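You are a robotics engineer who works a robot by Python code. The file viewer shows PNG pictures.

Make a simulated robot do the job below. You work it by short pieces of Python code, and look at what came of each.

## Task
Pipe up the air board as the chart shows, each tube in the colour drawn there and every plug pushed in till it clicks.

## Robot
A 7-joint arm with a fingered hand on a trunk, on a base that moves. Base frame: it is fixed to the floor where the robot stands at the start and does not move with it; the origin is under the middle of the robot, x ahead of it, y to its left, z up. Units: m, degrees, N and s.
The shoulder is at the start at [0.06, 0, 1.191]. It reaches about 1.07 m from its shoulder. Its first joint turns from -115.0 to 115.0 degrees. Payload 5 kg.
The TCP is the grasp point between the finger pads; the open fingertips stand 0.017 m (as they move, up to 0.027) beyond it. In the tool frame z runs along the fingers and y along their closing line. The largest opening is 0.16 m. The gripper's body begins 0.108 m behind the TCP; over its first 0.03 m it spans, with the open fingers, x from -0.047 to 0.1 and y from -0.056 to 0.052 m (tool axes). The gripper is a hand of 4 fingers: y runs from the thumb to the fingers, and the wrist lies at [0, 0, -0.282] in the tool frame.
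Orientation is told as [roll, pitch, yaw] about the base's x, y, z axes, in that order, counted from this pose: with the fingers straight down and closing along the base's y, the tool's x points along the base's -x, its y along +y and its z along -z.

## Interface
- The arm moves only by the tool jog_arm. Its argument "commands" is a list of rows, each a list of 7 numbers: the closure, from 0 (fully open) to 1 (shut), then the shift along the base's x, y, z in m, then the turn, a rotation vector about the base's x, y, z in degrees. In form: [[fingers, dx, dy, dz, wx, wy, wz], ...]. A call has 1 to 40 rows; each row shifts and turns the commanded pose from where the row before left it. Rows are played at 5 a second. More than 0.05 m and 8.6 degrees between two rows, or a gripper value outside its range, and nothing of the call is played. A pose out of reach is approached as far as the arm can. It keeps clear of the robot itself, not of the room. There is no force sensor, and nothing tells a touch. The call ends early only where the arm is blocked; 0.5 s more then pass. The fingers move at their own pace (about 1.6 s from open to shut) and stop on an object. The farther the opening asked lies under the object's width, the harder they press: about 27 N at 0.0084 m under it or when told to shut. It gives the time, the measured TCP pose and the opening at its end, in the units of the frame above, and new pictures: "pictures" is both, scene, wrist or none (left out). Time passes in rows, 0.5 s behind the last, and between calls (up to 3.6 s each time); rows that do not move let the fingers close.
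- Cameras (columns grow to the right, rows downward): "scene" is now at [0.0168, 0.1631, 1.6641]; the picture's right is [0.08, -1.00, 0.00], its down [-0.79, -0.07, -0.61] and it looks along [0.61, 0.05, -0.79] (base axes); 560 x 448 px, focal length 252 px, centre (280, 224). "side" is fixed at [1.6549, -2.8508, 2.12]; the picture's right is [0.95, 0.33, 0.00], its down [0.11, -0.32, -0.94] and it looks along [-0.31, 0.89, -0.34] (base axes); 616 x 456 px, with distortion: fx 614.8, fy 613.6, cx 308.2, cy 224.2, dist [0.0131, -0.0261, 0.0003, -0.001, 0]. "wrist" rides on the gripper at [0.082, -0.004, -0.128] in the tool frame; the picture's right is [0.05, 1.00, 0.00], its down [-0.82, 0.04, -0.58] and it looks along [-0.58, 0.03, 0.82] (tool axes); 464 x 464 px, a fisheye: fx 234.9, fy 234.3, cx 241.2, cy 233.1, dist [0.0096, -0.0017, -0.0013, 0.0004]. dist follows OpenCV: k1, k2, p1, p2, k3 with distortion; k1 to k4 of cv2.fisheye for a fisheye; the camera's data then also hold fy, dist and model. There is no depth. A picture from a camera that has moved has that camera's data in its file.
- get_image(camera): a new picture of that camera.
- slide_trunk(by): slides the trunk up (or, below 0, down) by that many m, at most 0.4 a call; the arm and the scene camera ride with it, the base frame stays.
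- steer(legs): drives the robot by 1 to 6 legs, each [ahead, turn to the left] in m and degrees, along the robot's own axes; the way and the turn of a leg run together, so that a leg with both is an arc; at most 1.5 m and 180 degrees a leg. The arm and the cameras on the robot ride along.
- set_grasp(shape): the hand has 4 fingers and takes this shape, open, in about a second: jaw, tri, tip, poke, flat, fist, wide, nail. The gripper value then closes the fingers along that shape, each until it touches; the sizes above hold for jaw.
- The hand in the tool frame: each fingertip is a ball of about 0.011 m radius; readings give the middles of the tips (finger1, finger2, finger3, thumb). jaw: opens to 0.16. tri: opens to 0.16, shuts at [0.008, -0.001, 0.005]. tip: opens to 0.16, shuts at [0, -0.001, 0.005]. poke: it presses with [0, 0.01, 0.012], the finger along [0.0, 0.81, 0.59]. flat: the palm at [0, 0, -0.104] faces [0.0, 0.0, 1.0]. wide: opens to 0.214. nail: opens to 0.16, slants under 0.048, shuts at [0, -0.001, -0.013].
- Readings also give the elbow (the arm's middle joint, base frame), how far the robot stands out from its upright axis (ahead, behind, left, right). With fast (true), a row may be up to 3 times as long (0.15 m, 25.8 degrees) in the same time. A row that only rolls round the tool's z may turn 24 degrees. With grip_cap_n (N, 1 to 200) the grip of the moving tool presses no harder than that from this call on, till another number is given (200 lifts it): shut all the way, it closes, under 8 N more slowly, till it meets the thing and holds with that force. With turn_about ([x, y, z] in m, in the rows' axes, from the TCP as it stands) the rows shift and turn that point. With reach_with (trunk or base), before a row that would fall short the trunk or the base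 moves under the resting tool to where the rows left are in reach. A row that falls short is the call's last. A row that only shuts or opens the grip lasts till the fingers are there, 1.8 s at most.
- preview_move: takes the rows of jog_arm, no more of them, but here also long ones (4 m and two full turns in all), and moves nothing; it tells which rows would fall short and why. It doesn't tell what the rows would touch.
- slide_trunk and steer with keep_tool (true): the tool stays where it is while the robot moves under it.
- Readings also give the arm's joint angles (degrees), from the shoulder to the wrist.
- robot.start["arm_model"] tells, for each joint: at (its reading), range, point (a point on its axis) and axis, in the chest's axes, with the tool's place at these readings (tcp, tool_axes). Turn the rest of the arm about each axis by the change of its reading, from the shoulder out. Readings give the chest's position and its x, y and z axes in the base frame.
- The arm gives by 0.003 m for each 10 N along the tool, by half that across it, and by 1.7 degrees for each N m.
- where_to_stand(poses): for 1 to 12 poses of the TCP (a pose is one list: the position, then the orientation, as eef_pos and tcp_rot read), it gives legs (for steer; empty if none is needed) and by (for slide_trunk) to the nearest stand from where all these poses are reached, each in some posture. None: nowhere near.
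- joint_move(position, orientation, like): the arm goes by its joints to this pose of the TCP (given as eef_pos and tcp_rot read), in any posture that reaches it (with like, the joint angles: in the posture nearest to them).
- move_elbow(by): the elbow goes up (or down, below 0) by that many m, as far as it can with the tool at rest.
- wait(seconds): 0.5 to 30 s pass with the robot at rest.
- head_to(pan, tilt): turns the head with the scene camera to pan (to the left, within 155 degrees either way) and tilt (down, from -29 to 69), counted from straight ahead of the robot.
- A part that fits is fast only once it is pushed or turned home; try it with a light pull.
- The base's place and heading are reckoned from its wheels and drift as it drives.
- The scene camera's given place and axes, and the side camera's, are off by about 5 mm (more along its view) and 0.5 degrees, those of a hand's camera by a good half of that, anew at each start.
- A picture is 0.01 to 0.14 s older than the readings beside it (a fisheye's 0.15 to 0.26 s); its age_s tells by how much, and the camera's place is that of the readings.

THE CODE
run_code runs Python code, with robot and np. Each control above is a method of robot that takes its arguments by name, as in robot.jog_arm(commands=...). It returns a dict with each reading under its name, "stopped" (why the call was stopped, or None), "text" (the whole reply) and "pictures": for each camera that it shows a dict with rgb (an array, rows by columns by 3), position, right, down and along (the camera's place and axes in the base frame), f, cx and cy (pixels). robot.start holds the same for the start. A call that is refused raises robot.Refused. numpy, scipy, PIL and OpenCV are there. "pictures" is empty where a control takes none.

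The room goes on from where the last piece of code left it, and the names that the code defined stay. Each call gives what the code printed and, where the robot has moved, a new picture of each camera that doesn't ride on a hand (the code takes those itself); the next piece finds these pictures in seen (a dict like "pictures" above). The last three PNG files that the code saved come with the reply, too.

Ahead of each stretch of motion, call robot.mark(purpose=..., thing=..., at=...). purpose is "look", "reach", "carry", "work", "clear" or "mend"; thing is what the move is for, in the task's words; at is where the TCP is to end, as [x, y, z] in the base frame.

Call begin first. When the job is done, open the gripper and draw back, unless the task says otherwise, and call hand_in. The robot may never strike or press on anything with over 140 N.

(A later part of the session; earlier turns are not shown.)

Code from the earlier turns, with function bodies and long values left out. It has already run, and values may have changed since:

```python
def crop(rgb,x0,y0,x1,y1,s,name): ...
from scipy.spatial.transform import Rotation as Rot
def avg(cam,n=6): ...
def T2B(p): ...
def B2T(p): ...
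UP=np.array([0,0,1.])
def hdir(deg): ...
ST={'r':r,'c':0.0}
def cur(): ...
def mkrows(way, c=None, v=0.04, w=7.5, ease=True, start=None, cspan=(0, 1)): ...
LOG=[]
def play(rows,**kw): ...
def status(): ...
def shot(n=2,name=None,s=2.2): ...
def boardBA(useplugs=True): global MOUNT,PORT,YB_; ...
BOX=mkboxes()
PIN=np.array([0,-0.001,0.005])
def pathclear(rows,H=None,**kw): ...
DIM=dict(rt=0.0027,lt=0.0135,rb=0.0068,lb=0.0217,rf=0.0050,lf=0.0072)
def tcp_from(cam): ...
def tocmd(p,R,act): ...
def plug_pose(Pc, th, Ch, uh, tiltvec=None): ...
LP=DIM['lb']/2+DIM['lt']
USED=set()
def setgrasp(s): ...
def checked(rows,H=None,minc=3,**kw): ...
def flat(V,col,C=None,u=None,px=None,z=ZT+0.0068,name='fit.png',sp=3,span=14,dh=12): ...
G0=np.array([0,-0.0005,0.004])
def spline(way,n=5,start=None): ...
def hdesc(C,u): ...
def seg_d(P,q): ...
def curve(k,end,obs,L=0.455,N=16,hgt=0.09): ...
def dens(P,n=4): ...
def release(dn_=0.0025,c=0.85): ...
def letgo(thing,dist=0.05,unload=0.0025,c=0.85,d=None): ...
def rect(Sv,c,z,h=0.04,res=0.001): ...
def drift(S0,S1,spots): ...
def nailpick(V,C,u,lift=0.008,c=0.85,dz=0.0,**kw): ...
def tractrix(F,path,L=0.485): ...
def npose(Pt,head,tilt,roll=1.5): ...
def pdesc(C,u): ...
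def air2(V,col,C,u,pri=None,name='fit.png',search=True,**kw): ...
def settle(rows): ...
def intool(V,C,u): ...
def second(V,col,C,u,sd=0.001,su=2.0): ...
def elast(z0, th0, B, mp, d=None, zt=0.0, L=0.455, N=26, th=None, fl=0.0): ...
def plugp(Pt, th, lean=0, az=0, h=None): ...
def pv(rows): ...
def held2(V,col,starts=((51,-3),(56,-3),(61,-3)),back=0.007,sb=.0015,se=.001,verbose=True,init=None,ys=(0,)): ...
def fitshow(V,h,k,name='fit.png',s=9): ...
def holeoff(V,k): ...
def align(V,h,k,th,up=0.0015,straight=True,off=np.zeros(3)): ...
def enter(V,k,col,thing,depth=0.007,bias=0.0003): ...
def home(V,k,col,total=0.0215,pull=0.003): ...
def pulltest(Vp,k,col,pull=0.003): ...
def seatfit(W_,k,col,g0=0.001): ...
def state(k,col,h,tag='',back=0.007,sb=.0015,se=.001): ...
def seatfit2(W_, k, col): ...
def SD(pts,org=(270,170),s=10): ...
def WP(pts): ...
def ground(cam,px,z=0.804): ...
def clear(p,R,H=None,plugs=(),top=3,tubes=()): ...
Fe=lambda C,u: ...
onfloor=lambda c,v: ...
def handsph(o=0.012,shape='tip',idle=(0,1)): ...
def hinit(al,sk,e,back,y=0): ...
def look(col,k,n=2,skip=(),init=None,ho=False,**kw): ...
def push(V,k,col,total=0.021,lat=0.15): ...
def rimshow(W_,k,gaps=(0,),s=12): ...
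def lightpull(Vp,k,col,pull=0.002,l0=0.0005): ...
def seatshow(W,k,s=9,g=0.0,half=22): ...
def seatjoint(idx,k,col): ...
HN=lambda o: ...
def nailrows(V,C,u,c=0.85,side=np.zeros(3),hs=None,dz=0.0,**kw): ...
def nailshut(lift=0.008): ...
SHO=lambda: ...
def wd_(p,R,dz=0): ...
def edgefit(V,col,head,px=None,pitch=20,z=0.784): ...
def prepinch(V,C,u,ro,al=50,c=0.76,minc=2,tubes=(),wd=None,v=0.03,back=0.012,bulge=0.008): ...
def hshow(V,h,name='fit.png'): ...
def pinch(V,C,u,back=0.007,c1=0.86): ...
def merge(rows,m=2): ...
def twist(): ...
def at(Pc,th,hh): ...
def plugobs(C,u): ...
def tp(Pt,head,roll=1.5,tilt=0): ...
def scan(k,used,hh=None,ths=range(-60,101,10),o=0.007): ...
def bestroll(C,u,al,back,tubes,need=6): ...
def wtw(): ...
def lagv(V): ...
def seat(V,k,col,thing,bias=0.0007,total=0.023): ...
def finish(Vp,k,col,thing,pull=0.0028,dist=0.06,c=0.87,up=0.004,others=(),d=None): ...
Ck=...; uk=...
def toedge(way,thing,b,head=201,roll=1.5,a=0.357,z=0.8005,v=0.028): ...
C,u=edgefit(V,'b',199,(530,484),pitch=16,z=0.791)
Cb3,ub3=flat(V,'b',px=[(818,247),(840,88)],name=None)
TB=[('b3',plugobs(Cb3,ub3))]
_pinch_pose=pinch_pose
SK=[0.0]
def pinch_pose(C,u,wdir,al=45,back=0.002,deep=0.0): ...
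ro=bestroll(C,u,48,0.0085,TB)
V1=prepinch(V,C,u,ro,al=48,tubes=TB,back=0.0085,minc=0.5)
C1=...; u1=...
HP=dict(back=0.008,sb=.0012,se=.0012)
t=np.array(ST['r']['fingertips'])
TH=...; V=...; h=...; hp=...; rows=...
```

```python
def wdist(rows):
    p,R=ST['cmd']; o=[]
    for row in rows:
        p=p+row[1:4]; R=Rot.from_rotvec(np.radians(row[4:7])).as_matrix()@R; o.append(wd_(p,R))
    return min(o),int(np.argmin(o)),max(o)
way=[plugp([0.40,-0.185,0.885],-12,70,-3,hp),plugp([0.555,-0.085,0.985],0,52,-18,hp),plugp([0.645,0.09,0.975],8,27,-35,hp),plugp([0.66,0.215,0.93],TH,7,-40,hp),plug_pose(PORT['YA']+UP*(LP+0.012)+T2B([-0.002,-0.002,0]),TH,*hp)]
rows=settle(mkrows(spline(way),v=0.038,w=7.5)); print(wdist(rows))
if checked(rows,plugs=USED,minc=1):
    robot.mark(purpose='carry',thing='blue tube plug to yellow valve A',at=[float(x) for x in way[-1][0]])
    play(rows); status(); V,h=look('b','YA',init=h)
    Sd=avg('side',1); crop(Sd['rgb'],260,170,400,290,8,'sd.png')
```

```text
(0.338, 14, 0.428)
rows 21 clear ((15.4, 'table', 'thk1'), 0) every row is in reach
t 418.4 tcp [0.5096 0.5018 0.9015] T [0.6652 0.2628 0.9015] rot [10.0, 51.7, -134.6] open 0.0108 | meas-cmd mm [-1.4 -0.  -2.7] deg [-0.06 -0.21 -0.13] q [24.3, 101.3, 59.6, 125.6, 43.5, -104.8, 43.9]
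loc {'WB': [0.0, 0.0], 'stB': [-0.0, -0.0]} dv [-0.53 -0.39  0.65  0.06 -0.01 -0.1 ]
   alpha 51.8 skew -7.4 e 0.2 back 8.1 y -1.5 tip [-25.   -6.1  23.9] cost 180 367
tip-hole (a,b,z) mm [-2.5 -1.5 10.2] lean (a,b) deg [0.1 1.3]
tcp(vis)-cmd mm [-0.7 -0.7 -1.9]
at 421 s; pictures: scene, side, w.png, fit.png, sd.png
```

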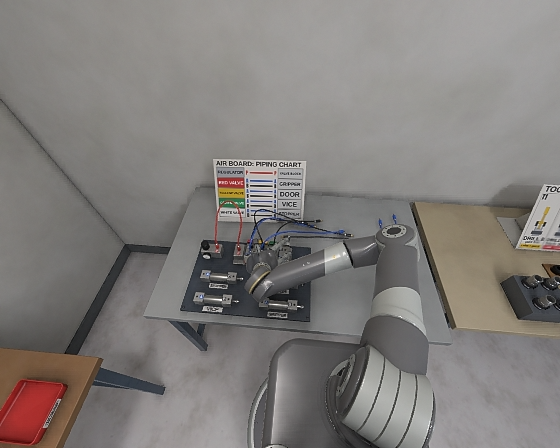

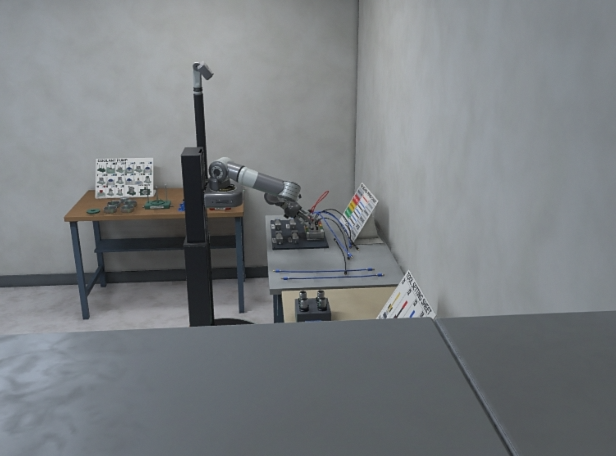

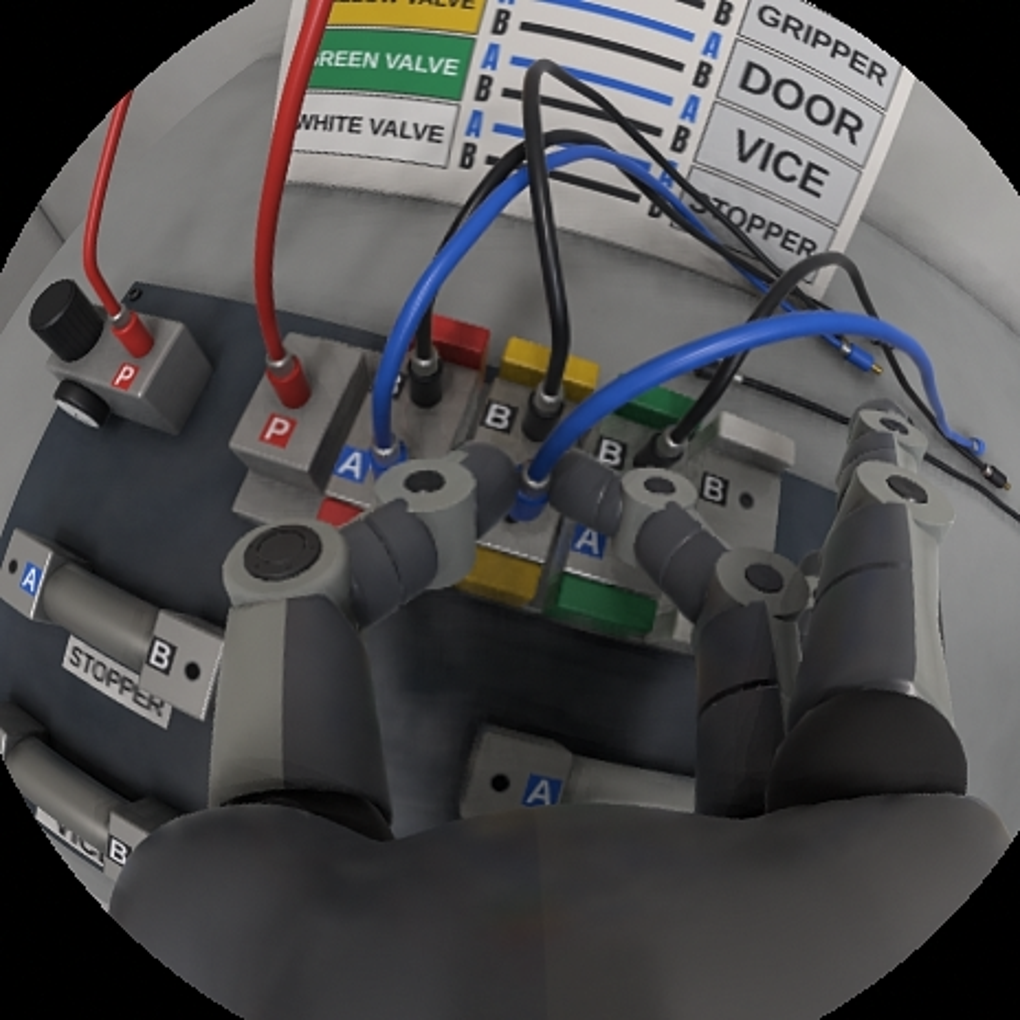

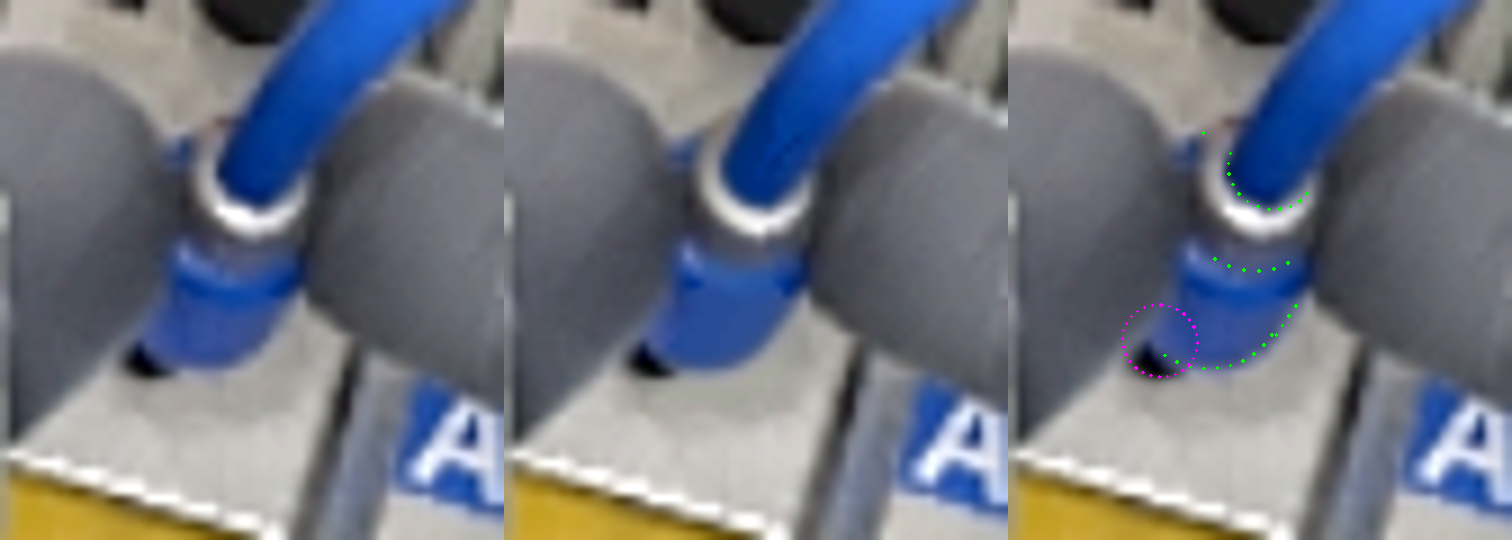

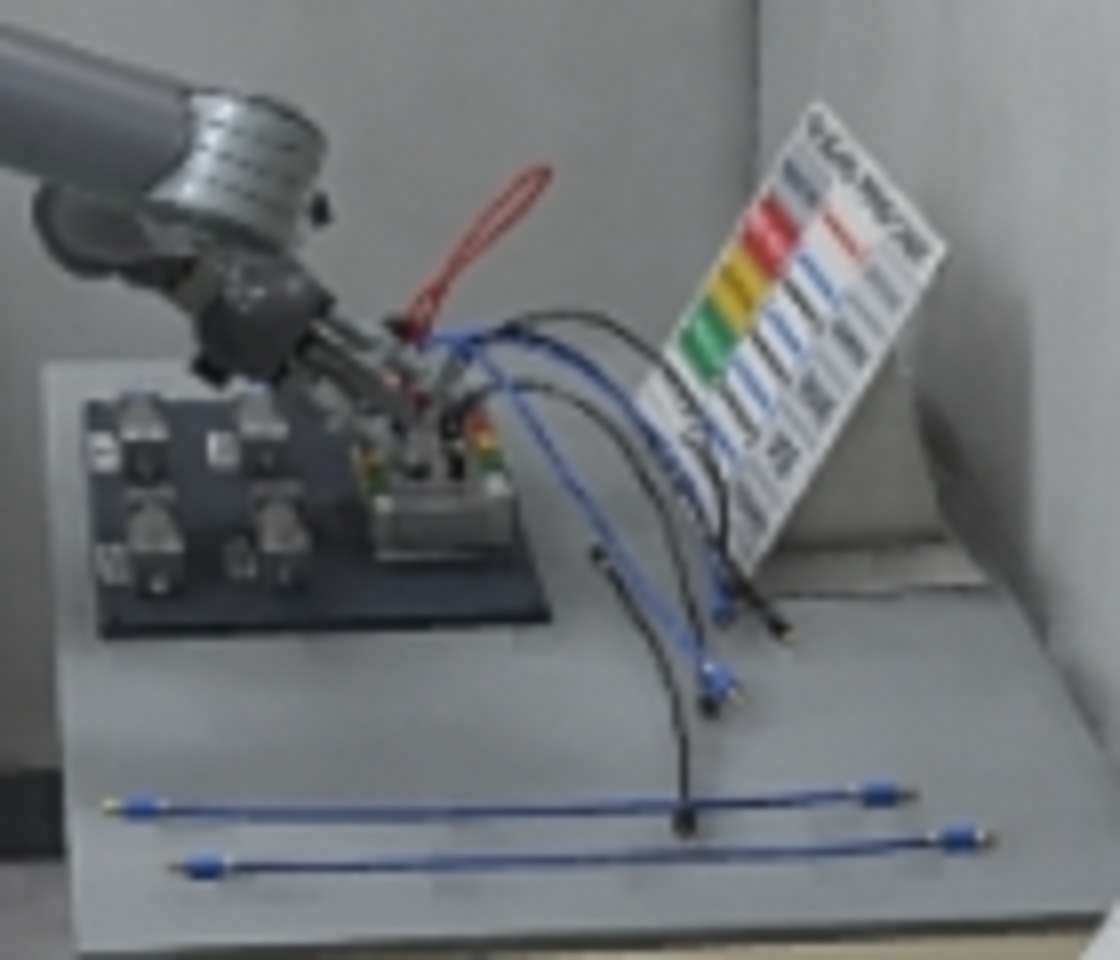

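```python
import inspect
print(BOX); print({k:np.round(B2T(v),4) for k,v in PORT.items()}); print(DIM, LP, PIN, G0, HP, SK, TH, h)
```

```text
{'table': (0.405, 1.12, -0.47, 0.7, 0.7997), 'plate': (0.432, 0.762, 0.055, 0.565, 0.811), 'valves': (np.float64(0.6547383479893746), np.float64(0.7277383479893746), np.float64(0.14822911529330426), np.float64(0.3361711636486404), np.float64(0.8577544740584452)), 'fcaps': (0.6418, 0.656, 0.151, 0.336, 0.8575), 'rcaps': (0.728, 0.7415, 0.151, 0.336, 0.8675), 'Pblock': (np.float64(0.6601152799562677), np.float64(0.7221152799562678), np.float64(0.34831105436986376), np.float64(0.3883110543698638), np.float64(0.8554814310331063)), 'mani': (0.64, 0.745, 0.141, 0.388, 0.827), 'reg': (np.float64(0.6696729072926061), np.float64(0.7136729072926061), np.float64(0.4473397482085993), np.float64(0.5363397482085993), np.float64(0.8535090747374852)), 'knob': (0.674, 0.708, 0.497, 0.531, 0.887), 'gauge': (np.float64(0.6536729072926061), np.float64(0.6716729072926061), np.float64(0.4793397482085993), np.float64(0.5243397482085993), 0.862), 'doAh': (np.float64(0.5537643994258934), np.float64(0.5897643994258934), np.float64(0.21341179795352425), np.float64(0.25241179795352425), np.float64(0.8480596128069264)), 'doBh': (np.float64(0.5537643994258934), np.float64(0.5897643994258934), np.float64(0.1054272768175724), np.float64(0.1444272768175724), np.float64(0.8480596128069264)), 'dobar': (np.float64(0.5587643994258934), np.float64(0.5847643994258934), np.float64(0.1174272768175724), np.float64(0.24041179795352424), np.float64(0.8440596128069264)), 'dorod': (np.float64(0.5657643994258934), np.float64(0.5777643994258934), 0.081, np.float64(0.1174272768175724), np.float64(0.8360596128069264)), 'grAh': (np.float64(0.4589019960130874), np.float64(0.49490199601308743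), np.float64(0.21256593606671043), np.float64(0.2515659360667104), np.float64(0.8480596128069264)), 'grBh': (np.float64(0.4589019960130874), np.float64(0.49490199601308743), np.float64(0.10458141493075855), np.float64(0.14358141493075854), np.float64(0.8480596128069264)), 'grbar': (np.float64(0.4639019960130874), np.float64(0.4899019960130874), np.float64(0.11658141493075855), np.float64(0.23956593606671042), np.float64(0.8440596128069264)), 'grrod': (np.float64(0.4709019960130874), np.float64(0.4829019960130874), 0.081, np.float64(0.11658141493075855), np.float64(0.8360596128069264)), 'stAh': (np.float64(0.551535470987908), np.float64(0.587535470987908), np.float64(0.46338346822100646), np.float64(0.5023834682210064), np.float64(0.8480596128069264)), 'stBh': (np.float64(0.551535470987908), np.float64(0.587535470987908), np.float64(0.35539894708505465), np.float64(0.3943989470850547), np.float64(0.8480596128069264)), 'stbar': (np.float64(0.556535470987908), np.float64(0.582535470987908), np.float64(0.36739894708505466), np.float64(0.4903834682210065), np.float64(0.8440596128069264)), 'strod': (np.float64(0.563535470987908), np.float64(0.575535470987908), np.float64(0.3173989470850547), np.float64(0.36739894708505466), np.float64(0.8360596128069264)), 'viAh': (np.float64(0.456673067575102), np.float64(0.49267306757510204), np.float64(0.4625376063341927), np.float64(0.5015376063341928), np.float64(0.8480596128069264)), 'viBh': (np.float64(0.456673067575102), np.float64(0.49267306757510204), np.float64(0.35455308519824086), np.float64(0.3935530851982409), np.float64(0.8480596128069264)), 'vibar': (np.float64(0.461673067575102), np.float64(0.48767306757510204), np.float64(0.36655308519824087), np.float64(0.48953760633419274), np.float64(0.8440596128069264)), 'virod': (np.float64(0.468673067575102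), np.float64(0.48067306757510203), np.float64(0.3165530851982409), np.float64(0.36655308519824087), np.float64(0.8360596128069264)), 'bench': (0.475, 1.12, -1.2, -0.5, 0.805)}
{'RB': array([0.7088, 0.3148, 0.8573]), 'RA': array([0.6707, 0.3145, 0.8573]), 'YB': array([0.7093, 0.2666, 0.8573]), 'YA': array([0.6712, 0.2663, 0.8573]), 'GB': array([0.7097, 0.2184, 0.8573]), 'GA': array([0.6716, 0.2181, 0.8573]), 'WB': array([0.7101, 0.1702, 0.8573]), 'WA': array([0.672 , 0.1699, 0.8573]), 'P': array([0.6913, 0.3681, 0.8571]), 'regP': array([0.6934, 0.4622, 0.8573]), 'doA': array([0.5719, 0.2406, 0.8474]), 'doB': array([0.573 , 0.1176, 0.8474]), 'grA': array([0.4765, 0.2398, 0.8474]), 'grB': array([0.4776, 0.1167, 0.8474]), 'stA': array([0.5696, 0.4917, 0.8474]), 'stB': array([0.5707, 0.3686, 0.8474]), 'viA': array([0.4743, 0.4908, 0.8474]), 'viB': array([0.4754, 0.3678, 0.8474])}
{'rt': 0.0027, 'lt': 0.0135, 'rb': 0.0068, 'lb': 0.0217, 'rf': 0.005, 'lf': 0.0076} 0.02435 [ 0.    -0.001  0.005] [ 0.     -0.0005  0.004 ] {'back': 0.008, 'sb': 0.0012, 'se': 0.0012} [-6] 10 (array([-0.006, -0.003,  0.009]), array([-0.7794, -0.1285,  0.6132]))
at 421 s; pictures: none, as the robot has not moved
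```

```python
SK[0]=0
print(hdesc(*h))
for th in (-10,0,10,20,30,45,60):
    for dep in (0.005,0.008,0.0135):
        p,R=plug_pose(PORT['YA']+UP*(LP-dep),th,*h)
        print(th,dep,clear(p,R,handsph(0.007),plugs=USED,top=4))
crop(V['rgb'],0,0,464,464,2.2,'w.png')
```

```text
alpha 51.8 skew -7.4 e 0.2 back 8.1 y -1.5 tip [-25.   -6.1  23.9]
-10 0.005 [(3.7, 'fcaps', 'f30'), (5.2, 'plug RA', 'thk1'), (6.2, 'valves', 'f30'), (18.6, 'plug YB', 'thn')]
-10 0.008 [(0.7, 'fcaps', 'f30'), (3.7, 'valves', 'f30'), (5.2, 'plug RA', 'thk1'), (18.6, 'plug YB', 'thn')]
-10 0.0135 [(-4.8, 'fcaps', 'f30'), (-0.3, 'valves', 'f30'), (3.8, 'plug RA', 'thk1'), (18.6, 'plug YB', 'thn')]
0 0.005 [(3.5, 'valves', 'f30'), (5.0, 'fcaps', 'f30'), (10.3, 'plug RA', 'thk1'), (18.8, 'plug YB', 'f2n')]
0 0.008 [(0.5, 'valves', 'f30'), (2.2, 'fcaps', 'f30'), (10.0, 'plug RA', 'th0'), (18.7, 'plug YB', 'f2n')]
0 0.0135 [(-5.0, 'valves', 'f30'), (-2.4, 'fcaps', 'f30'), (8.5, 'plug RA', 'th0'), (18.7, 'plug YB', 'f2n')]
10 0.005 [(3.5, 'valves', 'f30'), (11.7, 'fcaps', 'f3k1'), (13.8, 'plug RA', 'th0'), (14.8, 'plug YB', 'f2n')]
10 0.008 [(0.5, 'valves', 'f30'), (8.7, 'fcaps', 'f3k1'), (13.3, 'plug RA', 'th0'), (14.7, 'plug YB', 'f2n')]
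10 0.0135 [(-5.0, 'valves', 'f30'), (3.2, 'fcaps', 'f3k1'), (12.5, 'plug RA', 'th0'), (14.7, 'plug YB', 'f2n')]
20 0.005 [(3.5, 'valves', 'f30'), (11.2, 'plug YB', 'f2n'), (12.5, 'plug GB', 'f10'), (13.6, 'fcaps', 'th0')]
20 0.008 [(0.5, 'valves', 'f30'), (10.8, 'fcaps', 'th0'), (11.0, 'plug YB', 'f2n'), (11.1, 'plug GB', 'f11')]
20 0.0135 [(-5.0, 'valves', 'f30'), (5.8, 'fcaps', 'th0'), (9.0, 'plug GB', 'f11'), (11.0, 'plug YB', 'f2n')]
30 0.005 [(2.4, 'rcaps', 'f30'), (3.5, 'valves', 'f30'), (8.1, 'plug GB', 'f1k1'), (8.2, 'plug YB', 'f2n')]
30 0.008 [(0.1, 'rcaps', 'f3n'), (0.5, 'valves', 'f30'), (6.8, 'plug GB', 'f1k1'), (8.1, 'plug YB', 'f2n')]
30 0.0135 [(-5.0, 'valves', 'f30'), (-0.5, 'rcaps', 'f3n'), (4.4, 'plug GB', 'f11'), (4.9, 'fcaps', 'th0')]
45 0.005 [(-6.3, 'rcaps', 'f30'), (5.9, 'valves', 'f30'), (6.3, 'plug YB', 'f2n'), (10.4, 'plug GB', 'f21')]
45 0.008 [(-9.3, 'rcaps', 'f30'), (3.4, 'valves', 'f30'), (6.1, 'plug YB', 'f2n'), (8.3, 'plug GB', 'f11')]
45 0.0135 [(-14.8, 'rcaps', 'f30'), (-1.5, 'valves', 'f30'), (4.1, 'fcaps', 'th0'), (4.1, 'plug GB', 'f11')]
60 0.005 [(-1.7, 'plug GB', 'f21'), (-0.1, 'rcaps', 'f30'), (6.4, 'plug YB', 'f20'), (9.5, 'valves', 'thn')]
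60 0.008 [(-2.8, 'rcaps', 'f30'), (-1.9, 'plug GB', 'f21'), (5.6, 'plug YB', 'f20'), (6.5, 'valves', 'thn')]
60 0.0135 [(-7.6, 'rcaps', 'f30'), (-1.9, 'plug GB', 'f21'), (1.0, 'valves', 'thn'), (3.0, 'fcaps', 'thn')]
at 421 s; pictures: w.png
```

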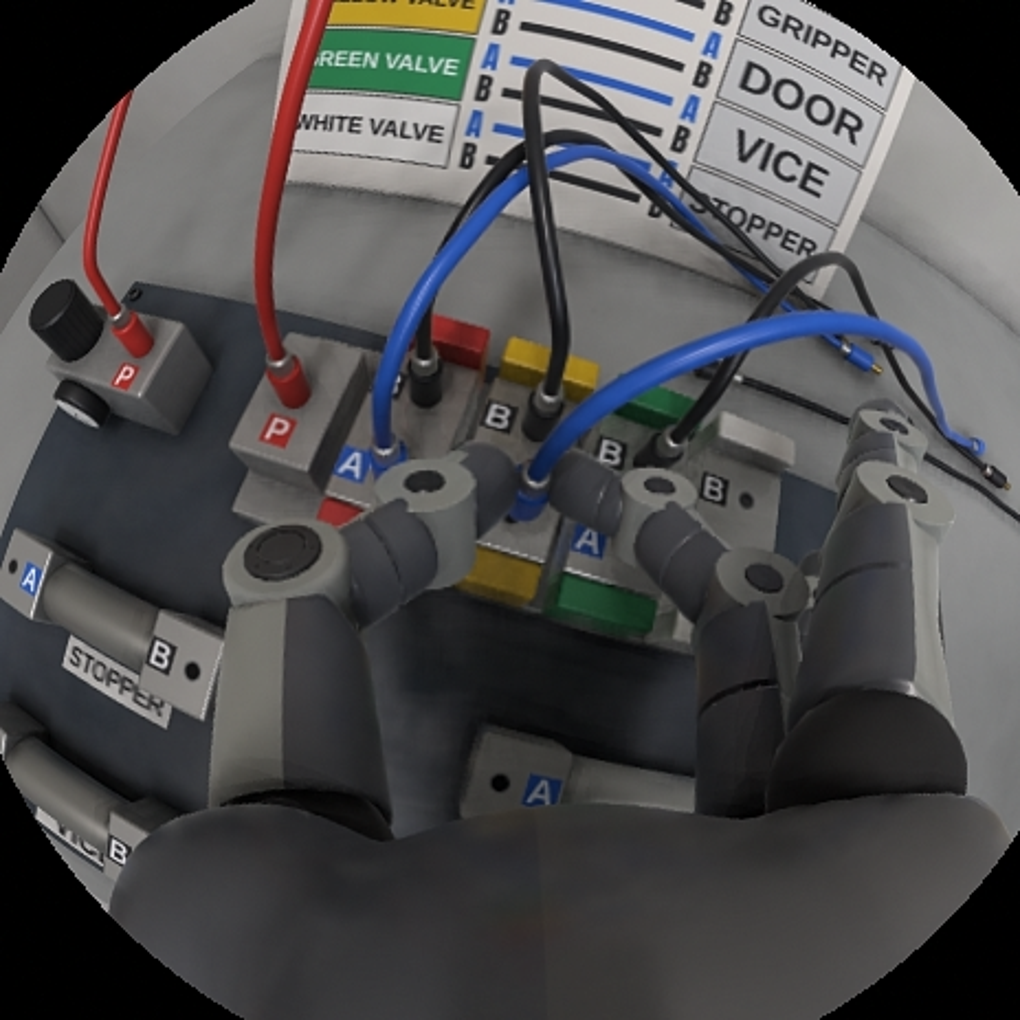

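```python
print(np.round(V['tips'],4))
w_=hdir(203+TH)
align(V,h,'YA',TH,up=0.002,off=w_*0.0006)
V,h=look('blue','YA',init=h,ho=True)
print(hdesc(*h))
```

```text
[[ 0.0301  0.107  -0.001 ]
 [-0.0007  0.0117  0.005 ]
 [-0.0298  0.108  -0.0026]
 [-0.0004 -0.0176  0.0021]]
t 426.1 tcp [0.5112 0.5038 0.8936] T [0.6674 0.264  0.8936] rot [11.8, 51.2, -132.0] open 0.0109 | meas-cmd mm [-0.8 -0.8 -2.5] deg [-0.01 -0.22 -0.14] q [23.5, 100.9, 58.7, 124.4, 42.7, -103.1, 42.5]
loc {'WB': [0.0, 0.0], 'stB': [0.0, -0.0]} dv [-0.39 -1.21 -0.23  0.09 -0.06 -0.03]
   alpha 54.9 skew -5.8 e 0.1 back 7.9 y -1.6 tip [-26.   -5.4  22.4] cost 271 392
tip-hole (a,b,z) mm [-1.5 -1.1  2.1] lean (a,b) deg [-2.5 -2.3]
hole shift px [-0.3   0.39] mm [-0.4  0.1  0. ] gain 12
tcp(vis)-cmd mm [ 0.  -0.5 -2. ]
alpha 54.9 skew -5.8 e 0.1 back 7.9 y -1.6 tip [-26.   -5.4  22.4]
at 427 s; pictures: scene, side, w.png, fit.png
```

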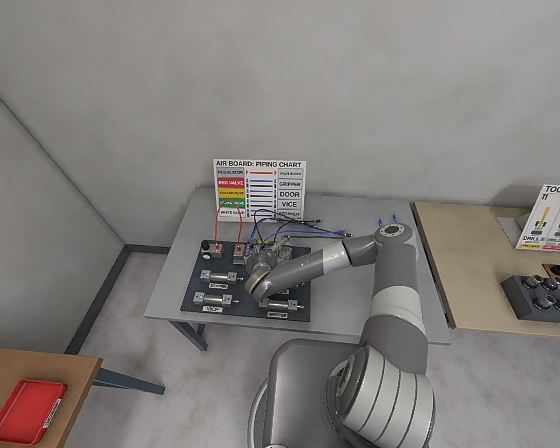

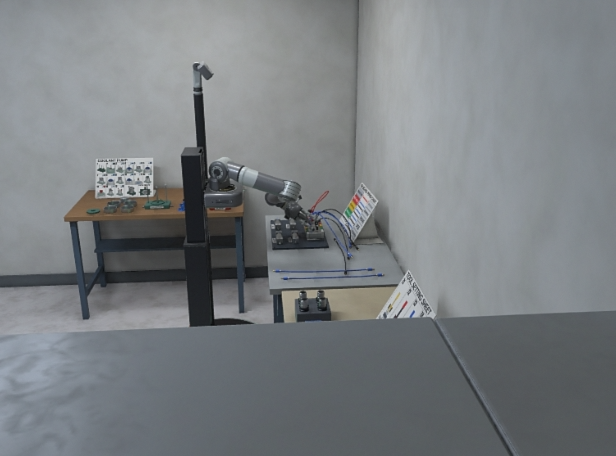

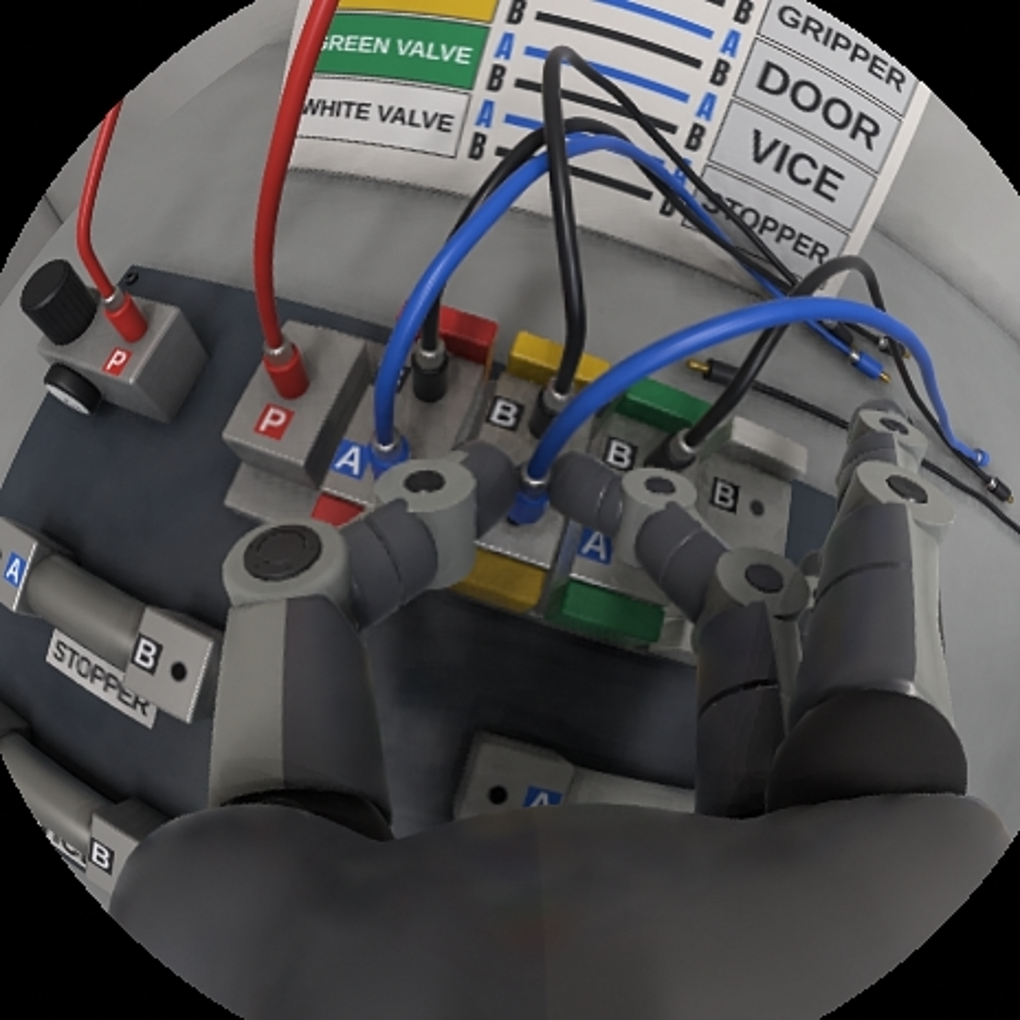

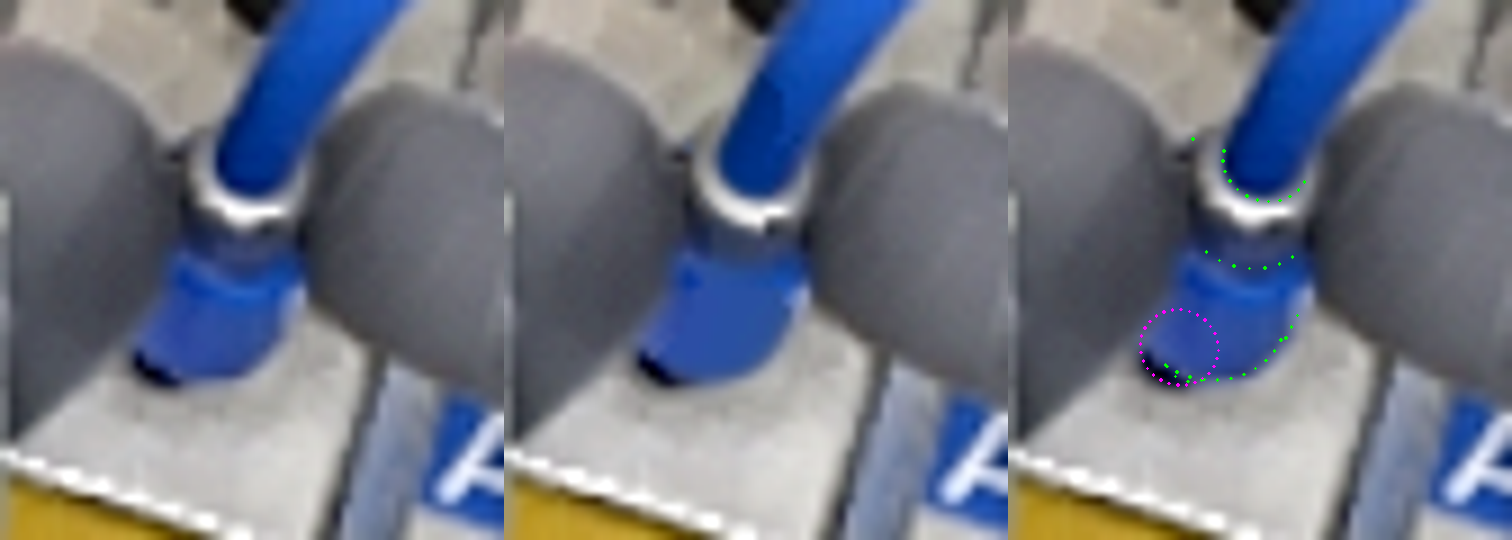

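```python
print(np.round(V['tips'],4))
p,R=tcp_from(V['cam'])
for dep in (0,0.005,0.007,0.009,0.0135):
    d=(PORT['YA']-V['tip'])-UP*dep
    f3=B2T(p+d+R@V['tips'][2]); print(dep,np.round(f3,4),'over block %.1f'%((f3[2]-0.0115-0.8573)*1e3), clear(p+d,R,handsph(0.007),plugs=USED,top=2))
```

```text
[[ 0.0301  0.107  -0.001 ]
 [-0.0007  0.0117  0.005 ]
 [-0.0298  0.108  -0.0026]
 [-0.0004 -0.0176  0.0021]]
0 [0.68   0.1537 0.8842] over block 15.4 [(8.2, 'valves', 'f30'), (13.7, 'plug RA', 'th0')]
0.005 [0.68   0.1537 0.8792] over block 10.4 [(3.2, 'valves', 'f30'), (11.6, 'fcaps', 'f3k1')]
0.007 [0.68   0.1537 0.8772] over block 8.4 [(1.2, 'valves', 'f30'), (9.6, 'fcaps', 'f3k1')]
0.009 [0.68   0.1537 0.8752] over block 6.4 [(-0.8, 'valves', 'f30'), (7.6, 'fcaps', 'f3k1')]
0.0135 [0.68   0.1537 0.8707] over block 1.9 [(-5.3, 'valves', 'f30'), (3.2, 'fcaps', 'f3k1')]
at 427 s; pictures: none, as the robot has not moved
```

```python
k='YA'; thing='blue tube plug into yellow valve A'
p,R=tcp_from(V['cam']); tip=V['tip']
ea,eb=T2B([1,0,0]),T2B([0,1,0])
Q=Rot.from_rotvec(np.radians(-1.4*ea-0.8*eb)).as_matrix()
print('lean after',np.degrees(B2T(Q@R@h[1])[:2]))
w=hdir(203+TH); tgt=PORT[k]+V['off']+w*0.0007; tgt[2]=tip[2]
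p1=tgt+Q@(p-tip); R1=Q@R
f3=B2T(p1+R1@V['tips'][2]-UP*((tip-PORT[k])[2]+0.0135)); print('f3 over block at flush %.1f'%((f3[2]-0.0115-0.8573)*1e3))
pc,Rc=tocmd(p1,R1,(p,R)); print(B2T(pc-ST['cmd'][0])*1e3)
```

```text
lean after [-1.7475 -3.6793]
f3 over block at flush 4.8
[-0.1056  1.9295  0.0009]
at 427 s; pictures: none, as the robot has not moved
```

```python
ST['l0']=cur()[0][2]-ST['cmd'][0][2]; print('twist',wtw(),'l0',ST['l0'])
robot.mark(purpose='work',thing=thing,at=[float(x) for x in p1-UP*((tip-PORT[k])[2]+0.013)])
ST['zc']=pc[2]-(tip-PORT[k])[2]; ST['lag0']=(p-ST['cmd'][0])[2]
row0=[1.0]+list(map(float,pc-ST['cmd'][0]))+list(map(float,np.degrees(Rot.from_matrix(Q).as_rotvec())))
dz=(tip-PORT[k])[2]+0.007; n=5
play([row0]+[[1.0,0,0,-dz/n,0,0,0]]*n); status()
V1,h=look('blue',k,init=h)
lag=(lagv(V1)+cur()[0][2]-ST['cmd'][0][2]-ST['l0'])/2; print('ENTER lag %.1f'%(lag*1e3),'twist',wtw()); print(np.round(V1['tips'],4))
```

```text
twist [ 0.13  0.18 -0.14] l0 -0.002516015033414809
t 428.6 tcp [0.5119 0.5068 0.8882] T [0.6692 0.2665 0.8882] rot [14.5, 51.3, -129.8] open 0.0111 | meas-cmd mm [0.7 0.5 1.2] deg [-0.06 -0.28 -0.04] q [22.0, 101.7, 58.0, 123.0, 42.6, -104.7, 43.0]
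loc {'WB': [0.0, 0.0], 'stB': [-0.0, -0.0]} dv [ 0.12  0.21  0.35 -0.01 -0.01 -0.06]
   alpha 55.8 skew -5.1 e 0.3 back 7.9 y -1.4 tip [-26.3  -4.7  22.3] cost 335 489
tip-hole (a,b,z) mm [-0.7 -0.1 -4.8] lean (a,b) deg [-2.2 -4.6]
tcp(vis)-cmd mm [0.3 0.  0.3]
ENTER lag 3.0 twist [ 0.2   0.2  -0.04]
[[ 0.0301  0.107  -0.001 ]
 [-0.0008  0.0127  0.0051]
 [-0.0298  0.108  -0.0026]
 [-0.0004 -0.0176  0.0021]]
at 429 s; pictures: scene, side, w.png, fit.png
```

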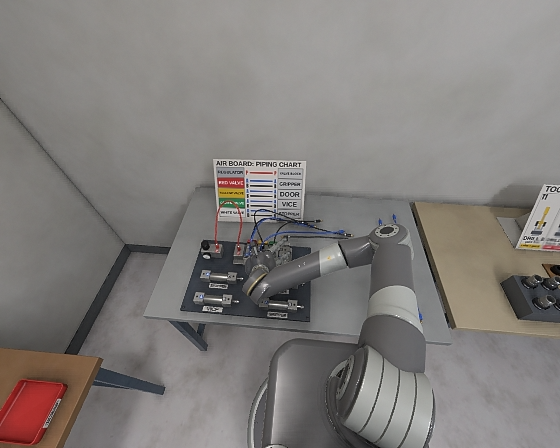

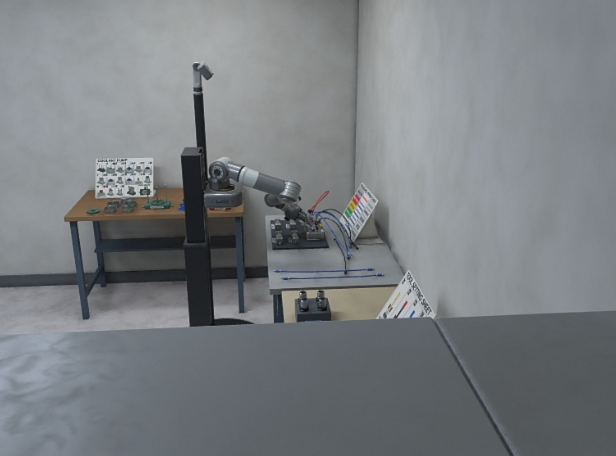

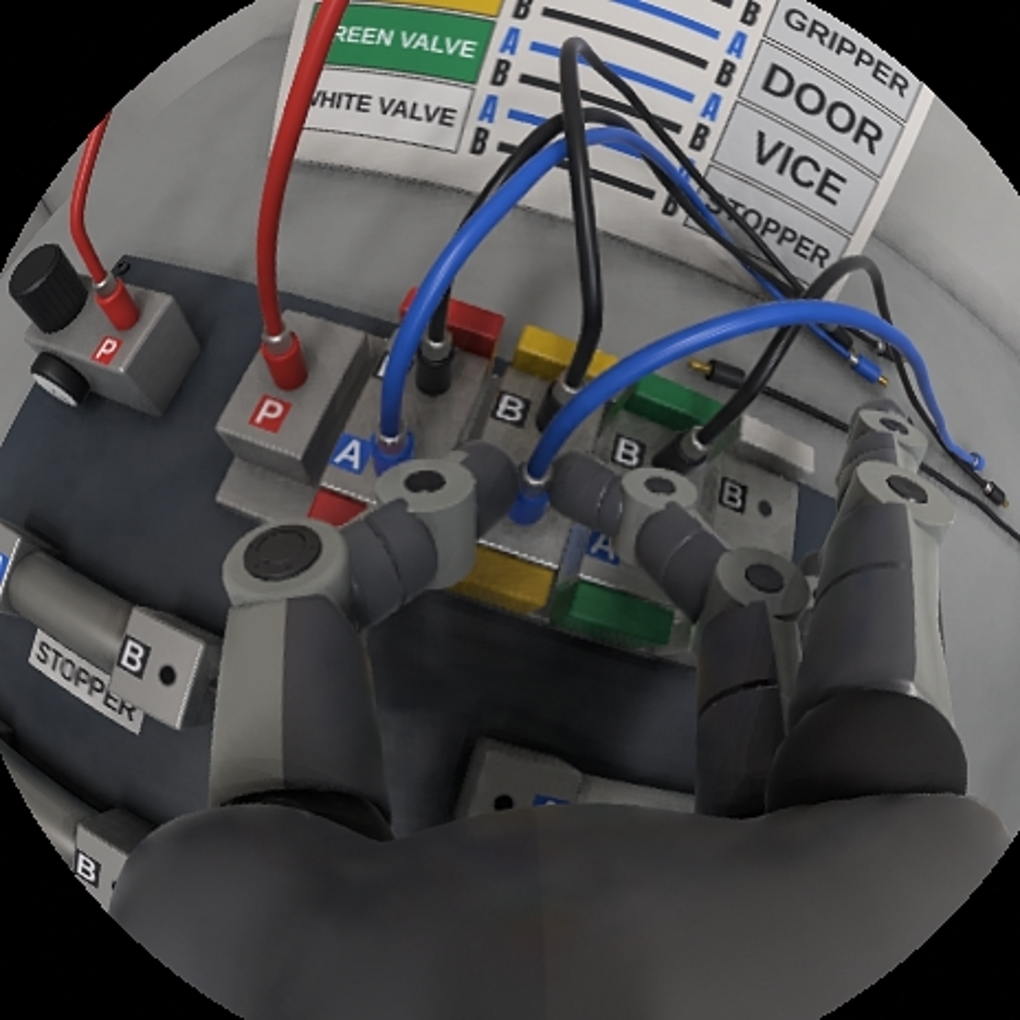

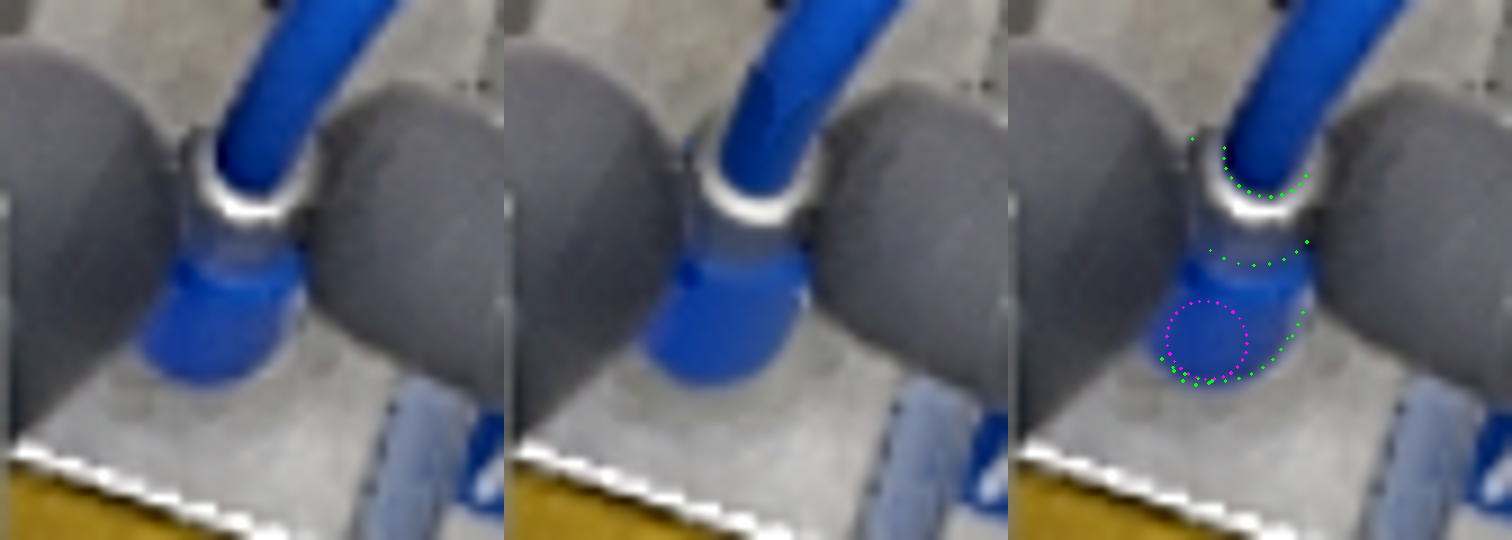

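```python
Vp,h=push(V1,k,'blue',total=0.023); print('enc lag %.1f'%((cur()[0][2]-ST['cmd'][0][2]-ST['l0'])*1e3),'twist',wtw())
p,R=tcp_from(Vp['cam']); print(np.round(Vp['tips'],4)); f3=B2T(p+R@Vp['tips'][2]); print('f3 over block %.1f'%((f3[2]-0.0115-0.8573)*1e3),f3)
```

```text
t 430.3 tcp [0.511  0.506  0.8794] T [0.6681 0.2661 0.8794] rot [14.7, 52.1, -129.7] open 0.0118 | meas-cmd mm [-0.2 -0.3  8.4] deg [ 0.47 -0.89 -0.1 ] q [22.1, 103.2, 56.9, 121.9, 40.2, -104.4, 43.1]
loc {'WB': [0.0, 0.0], 'stB': [-0.0, 0.0]} dv [-1.03 -0.46  0.46  0.07  0.03 -0.01]
   alpha 55.8 skew -7.0 e 0.2 back 8.0 y -0.7 tip [-26.4  -5.1  22.2] cost 238 429
tip-hole (a,b,z) mm [ -0.8  -0.1 -13.3] lean (a,b) deg [-2.1 -2.5]
tcp(vis)-cmd mm [ 0.2 -0.4  7.8]
PUSH depth -13.3 lag 9.8
enc lag 10.9 twist [ 0.07  1.   -0.1 ]
[[ 0.0301  0.107  -0.001 ]
 [-0.0008  0.0127  0.0051]
 [-0.0298  0.108  -0.0026]
 [-0.0005 -0.0161  0.0015]]
f3 over block 4.7 [0.6789 0.1545 0.8735]
at 430 s; pictures: scene, side, w.png, fit.png
```

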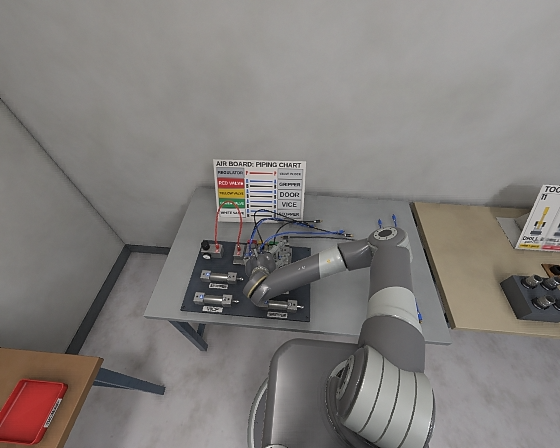

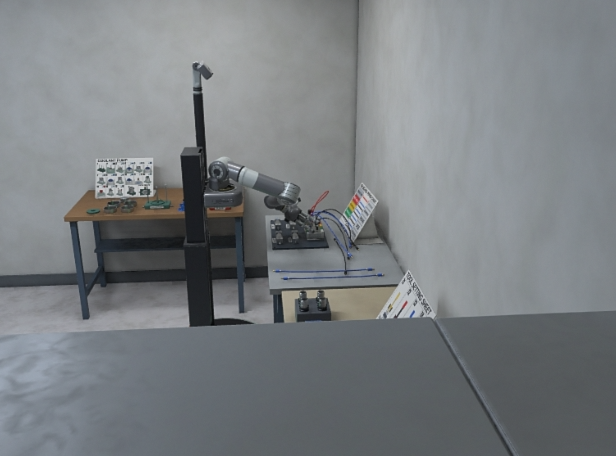

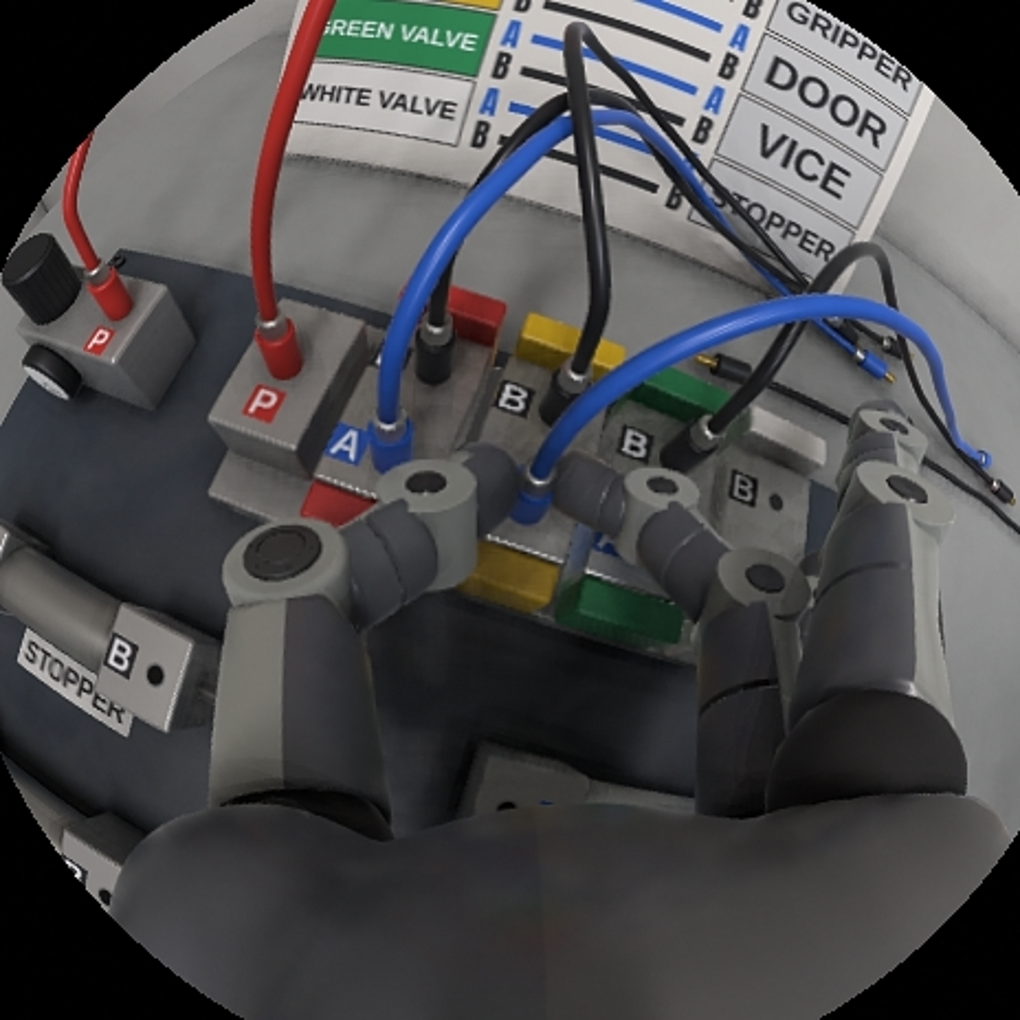

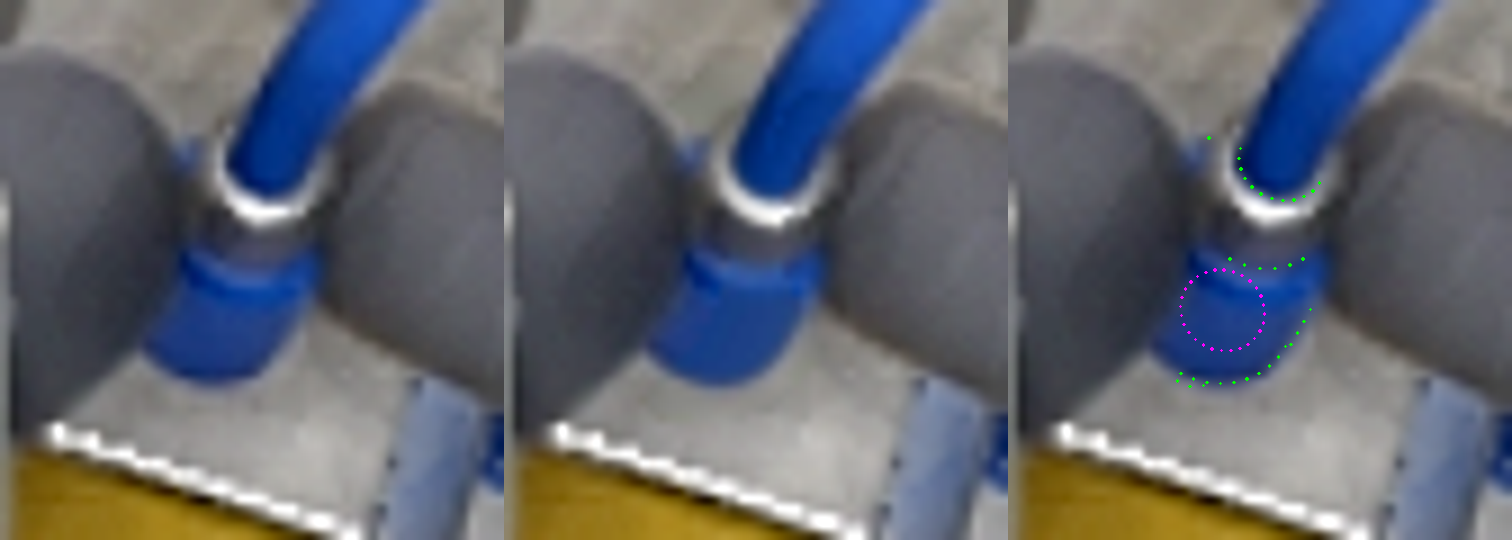

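```python
for t,p_,R_,e,r_ in LOG[-22:]: print(t,np.round((np.array(e)-p_)*1e3,1),np.round(B2T(np.array(e)),3))
```

```text
370.3 [ 1.  -0.1 -2.4] [ 0.575 -0.21   0.808]
372.9 [ 1.4 -1.2 -0.1] [ 0.373 -0.173  0.802]
376.0 [ 0.9 -0.6 -0.4] [ 0.364 -0.172  0.798]
378.1 [ 0.9  0.2 -0.1] [ 0.364 -0.172  0.798]
381.8 [-0.2 -0.1 -0.7] [ 0.717 -0.161  1.225]
390.6 [-0.1  0.4 -1.4] [0.705 0.214 0.901]
391.4 [-1.  -0.5 -0.8] [0.705 0.214 0.894]
393.0 [ 2.  -0.7  0.3] [0.707 0.213 0.886]
394.4 [ 1.1 -0.5  8. ] [0.706 0.214 0.878]
395.2 [-0.8 -0.9 -2.9] [0.704 0.214 0.878]
397.2 [ 0.5  0.2 -0.7] [0.659 0.203 0.92 ]
400.2 [-0.9 -1.1 -1.5] [ 0.542 -0.23   0.847]
403.7 [ 0.2  0.7 -0.5] [ 0.549 -0.226  0.8  ]
405.2 [-0.  -0.9 -0.9] [ 0.548 -0.227  0.799]
406.1 [ 0.2 -0.5 -0.9] [ 0.548 -0.227  0.815]
408.7 [-0.9 -1.7 -0.7] [ 0.355 -0.197  0.8  ]
411.7 [-0.7 -0.6 -0.7] [ 0.369 -0.193  0.801]
414.0 [ 0.1 -0.8 -0.4] [ 0.368 -0.194  0.8  ]
418.4 [-1.4 -0.  -2.7] [0.665 0.263 0.902]
426.1 [-0.8 -0.8 -2.5] [0.667 0.264 0.894]
428.6 [0.7 0.5 1.2] [0.669 0.266 0.888]
430.3 [-0.2 -0.3  8.4] [0.668 0.266 0.879]
at 430 s; pictures: none, as the robot has not moved
```

```python
ST['l0']=-0.0003
W_=finish(Vp,k,'blue',thing,others=[('YB','black'),('RA','blue')])
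```

```text
PULL rise enc 0.7 vis 1.3 lag -2.1
((6.4, 'plug YA', 'f20'), 0) every row is in reach
t 433.6 tcp [0.4706 0.4804 0.9216] T [0.6209 0.2583 0.9216] rot [14.6, 51.3, -129.7] open 0.0207 | meas-cmd mm [-0.2 -0.6 -1.4] deg [-0.1  -0.33 -0.02] q [24.1, 103.7, 59.9, 131.8, 48.1, -116.9, 46.8]
loc {'WB': [0.0, 0.1], 'stA': [-0.1, -0.0], 'doA': [-0.0, -0.0]} dv [-0.87 -0.22  0.31  0.07  0.09 -0.08]
YA gap -0.1 lean [2.3 0.9] cost 306
YB gap 0.2 lean [2. 1.] cost 780
RA gap 0.3 lean [1.8 0.6] cost 366
at 434 s; pictures: scene, side, w.png, seat.png
```

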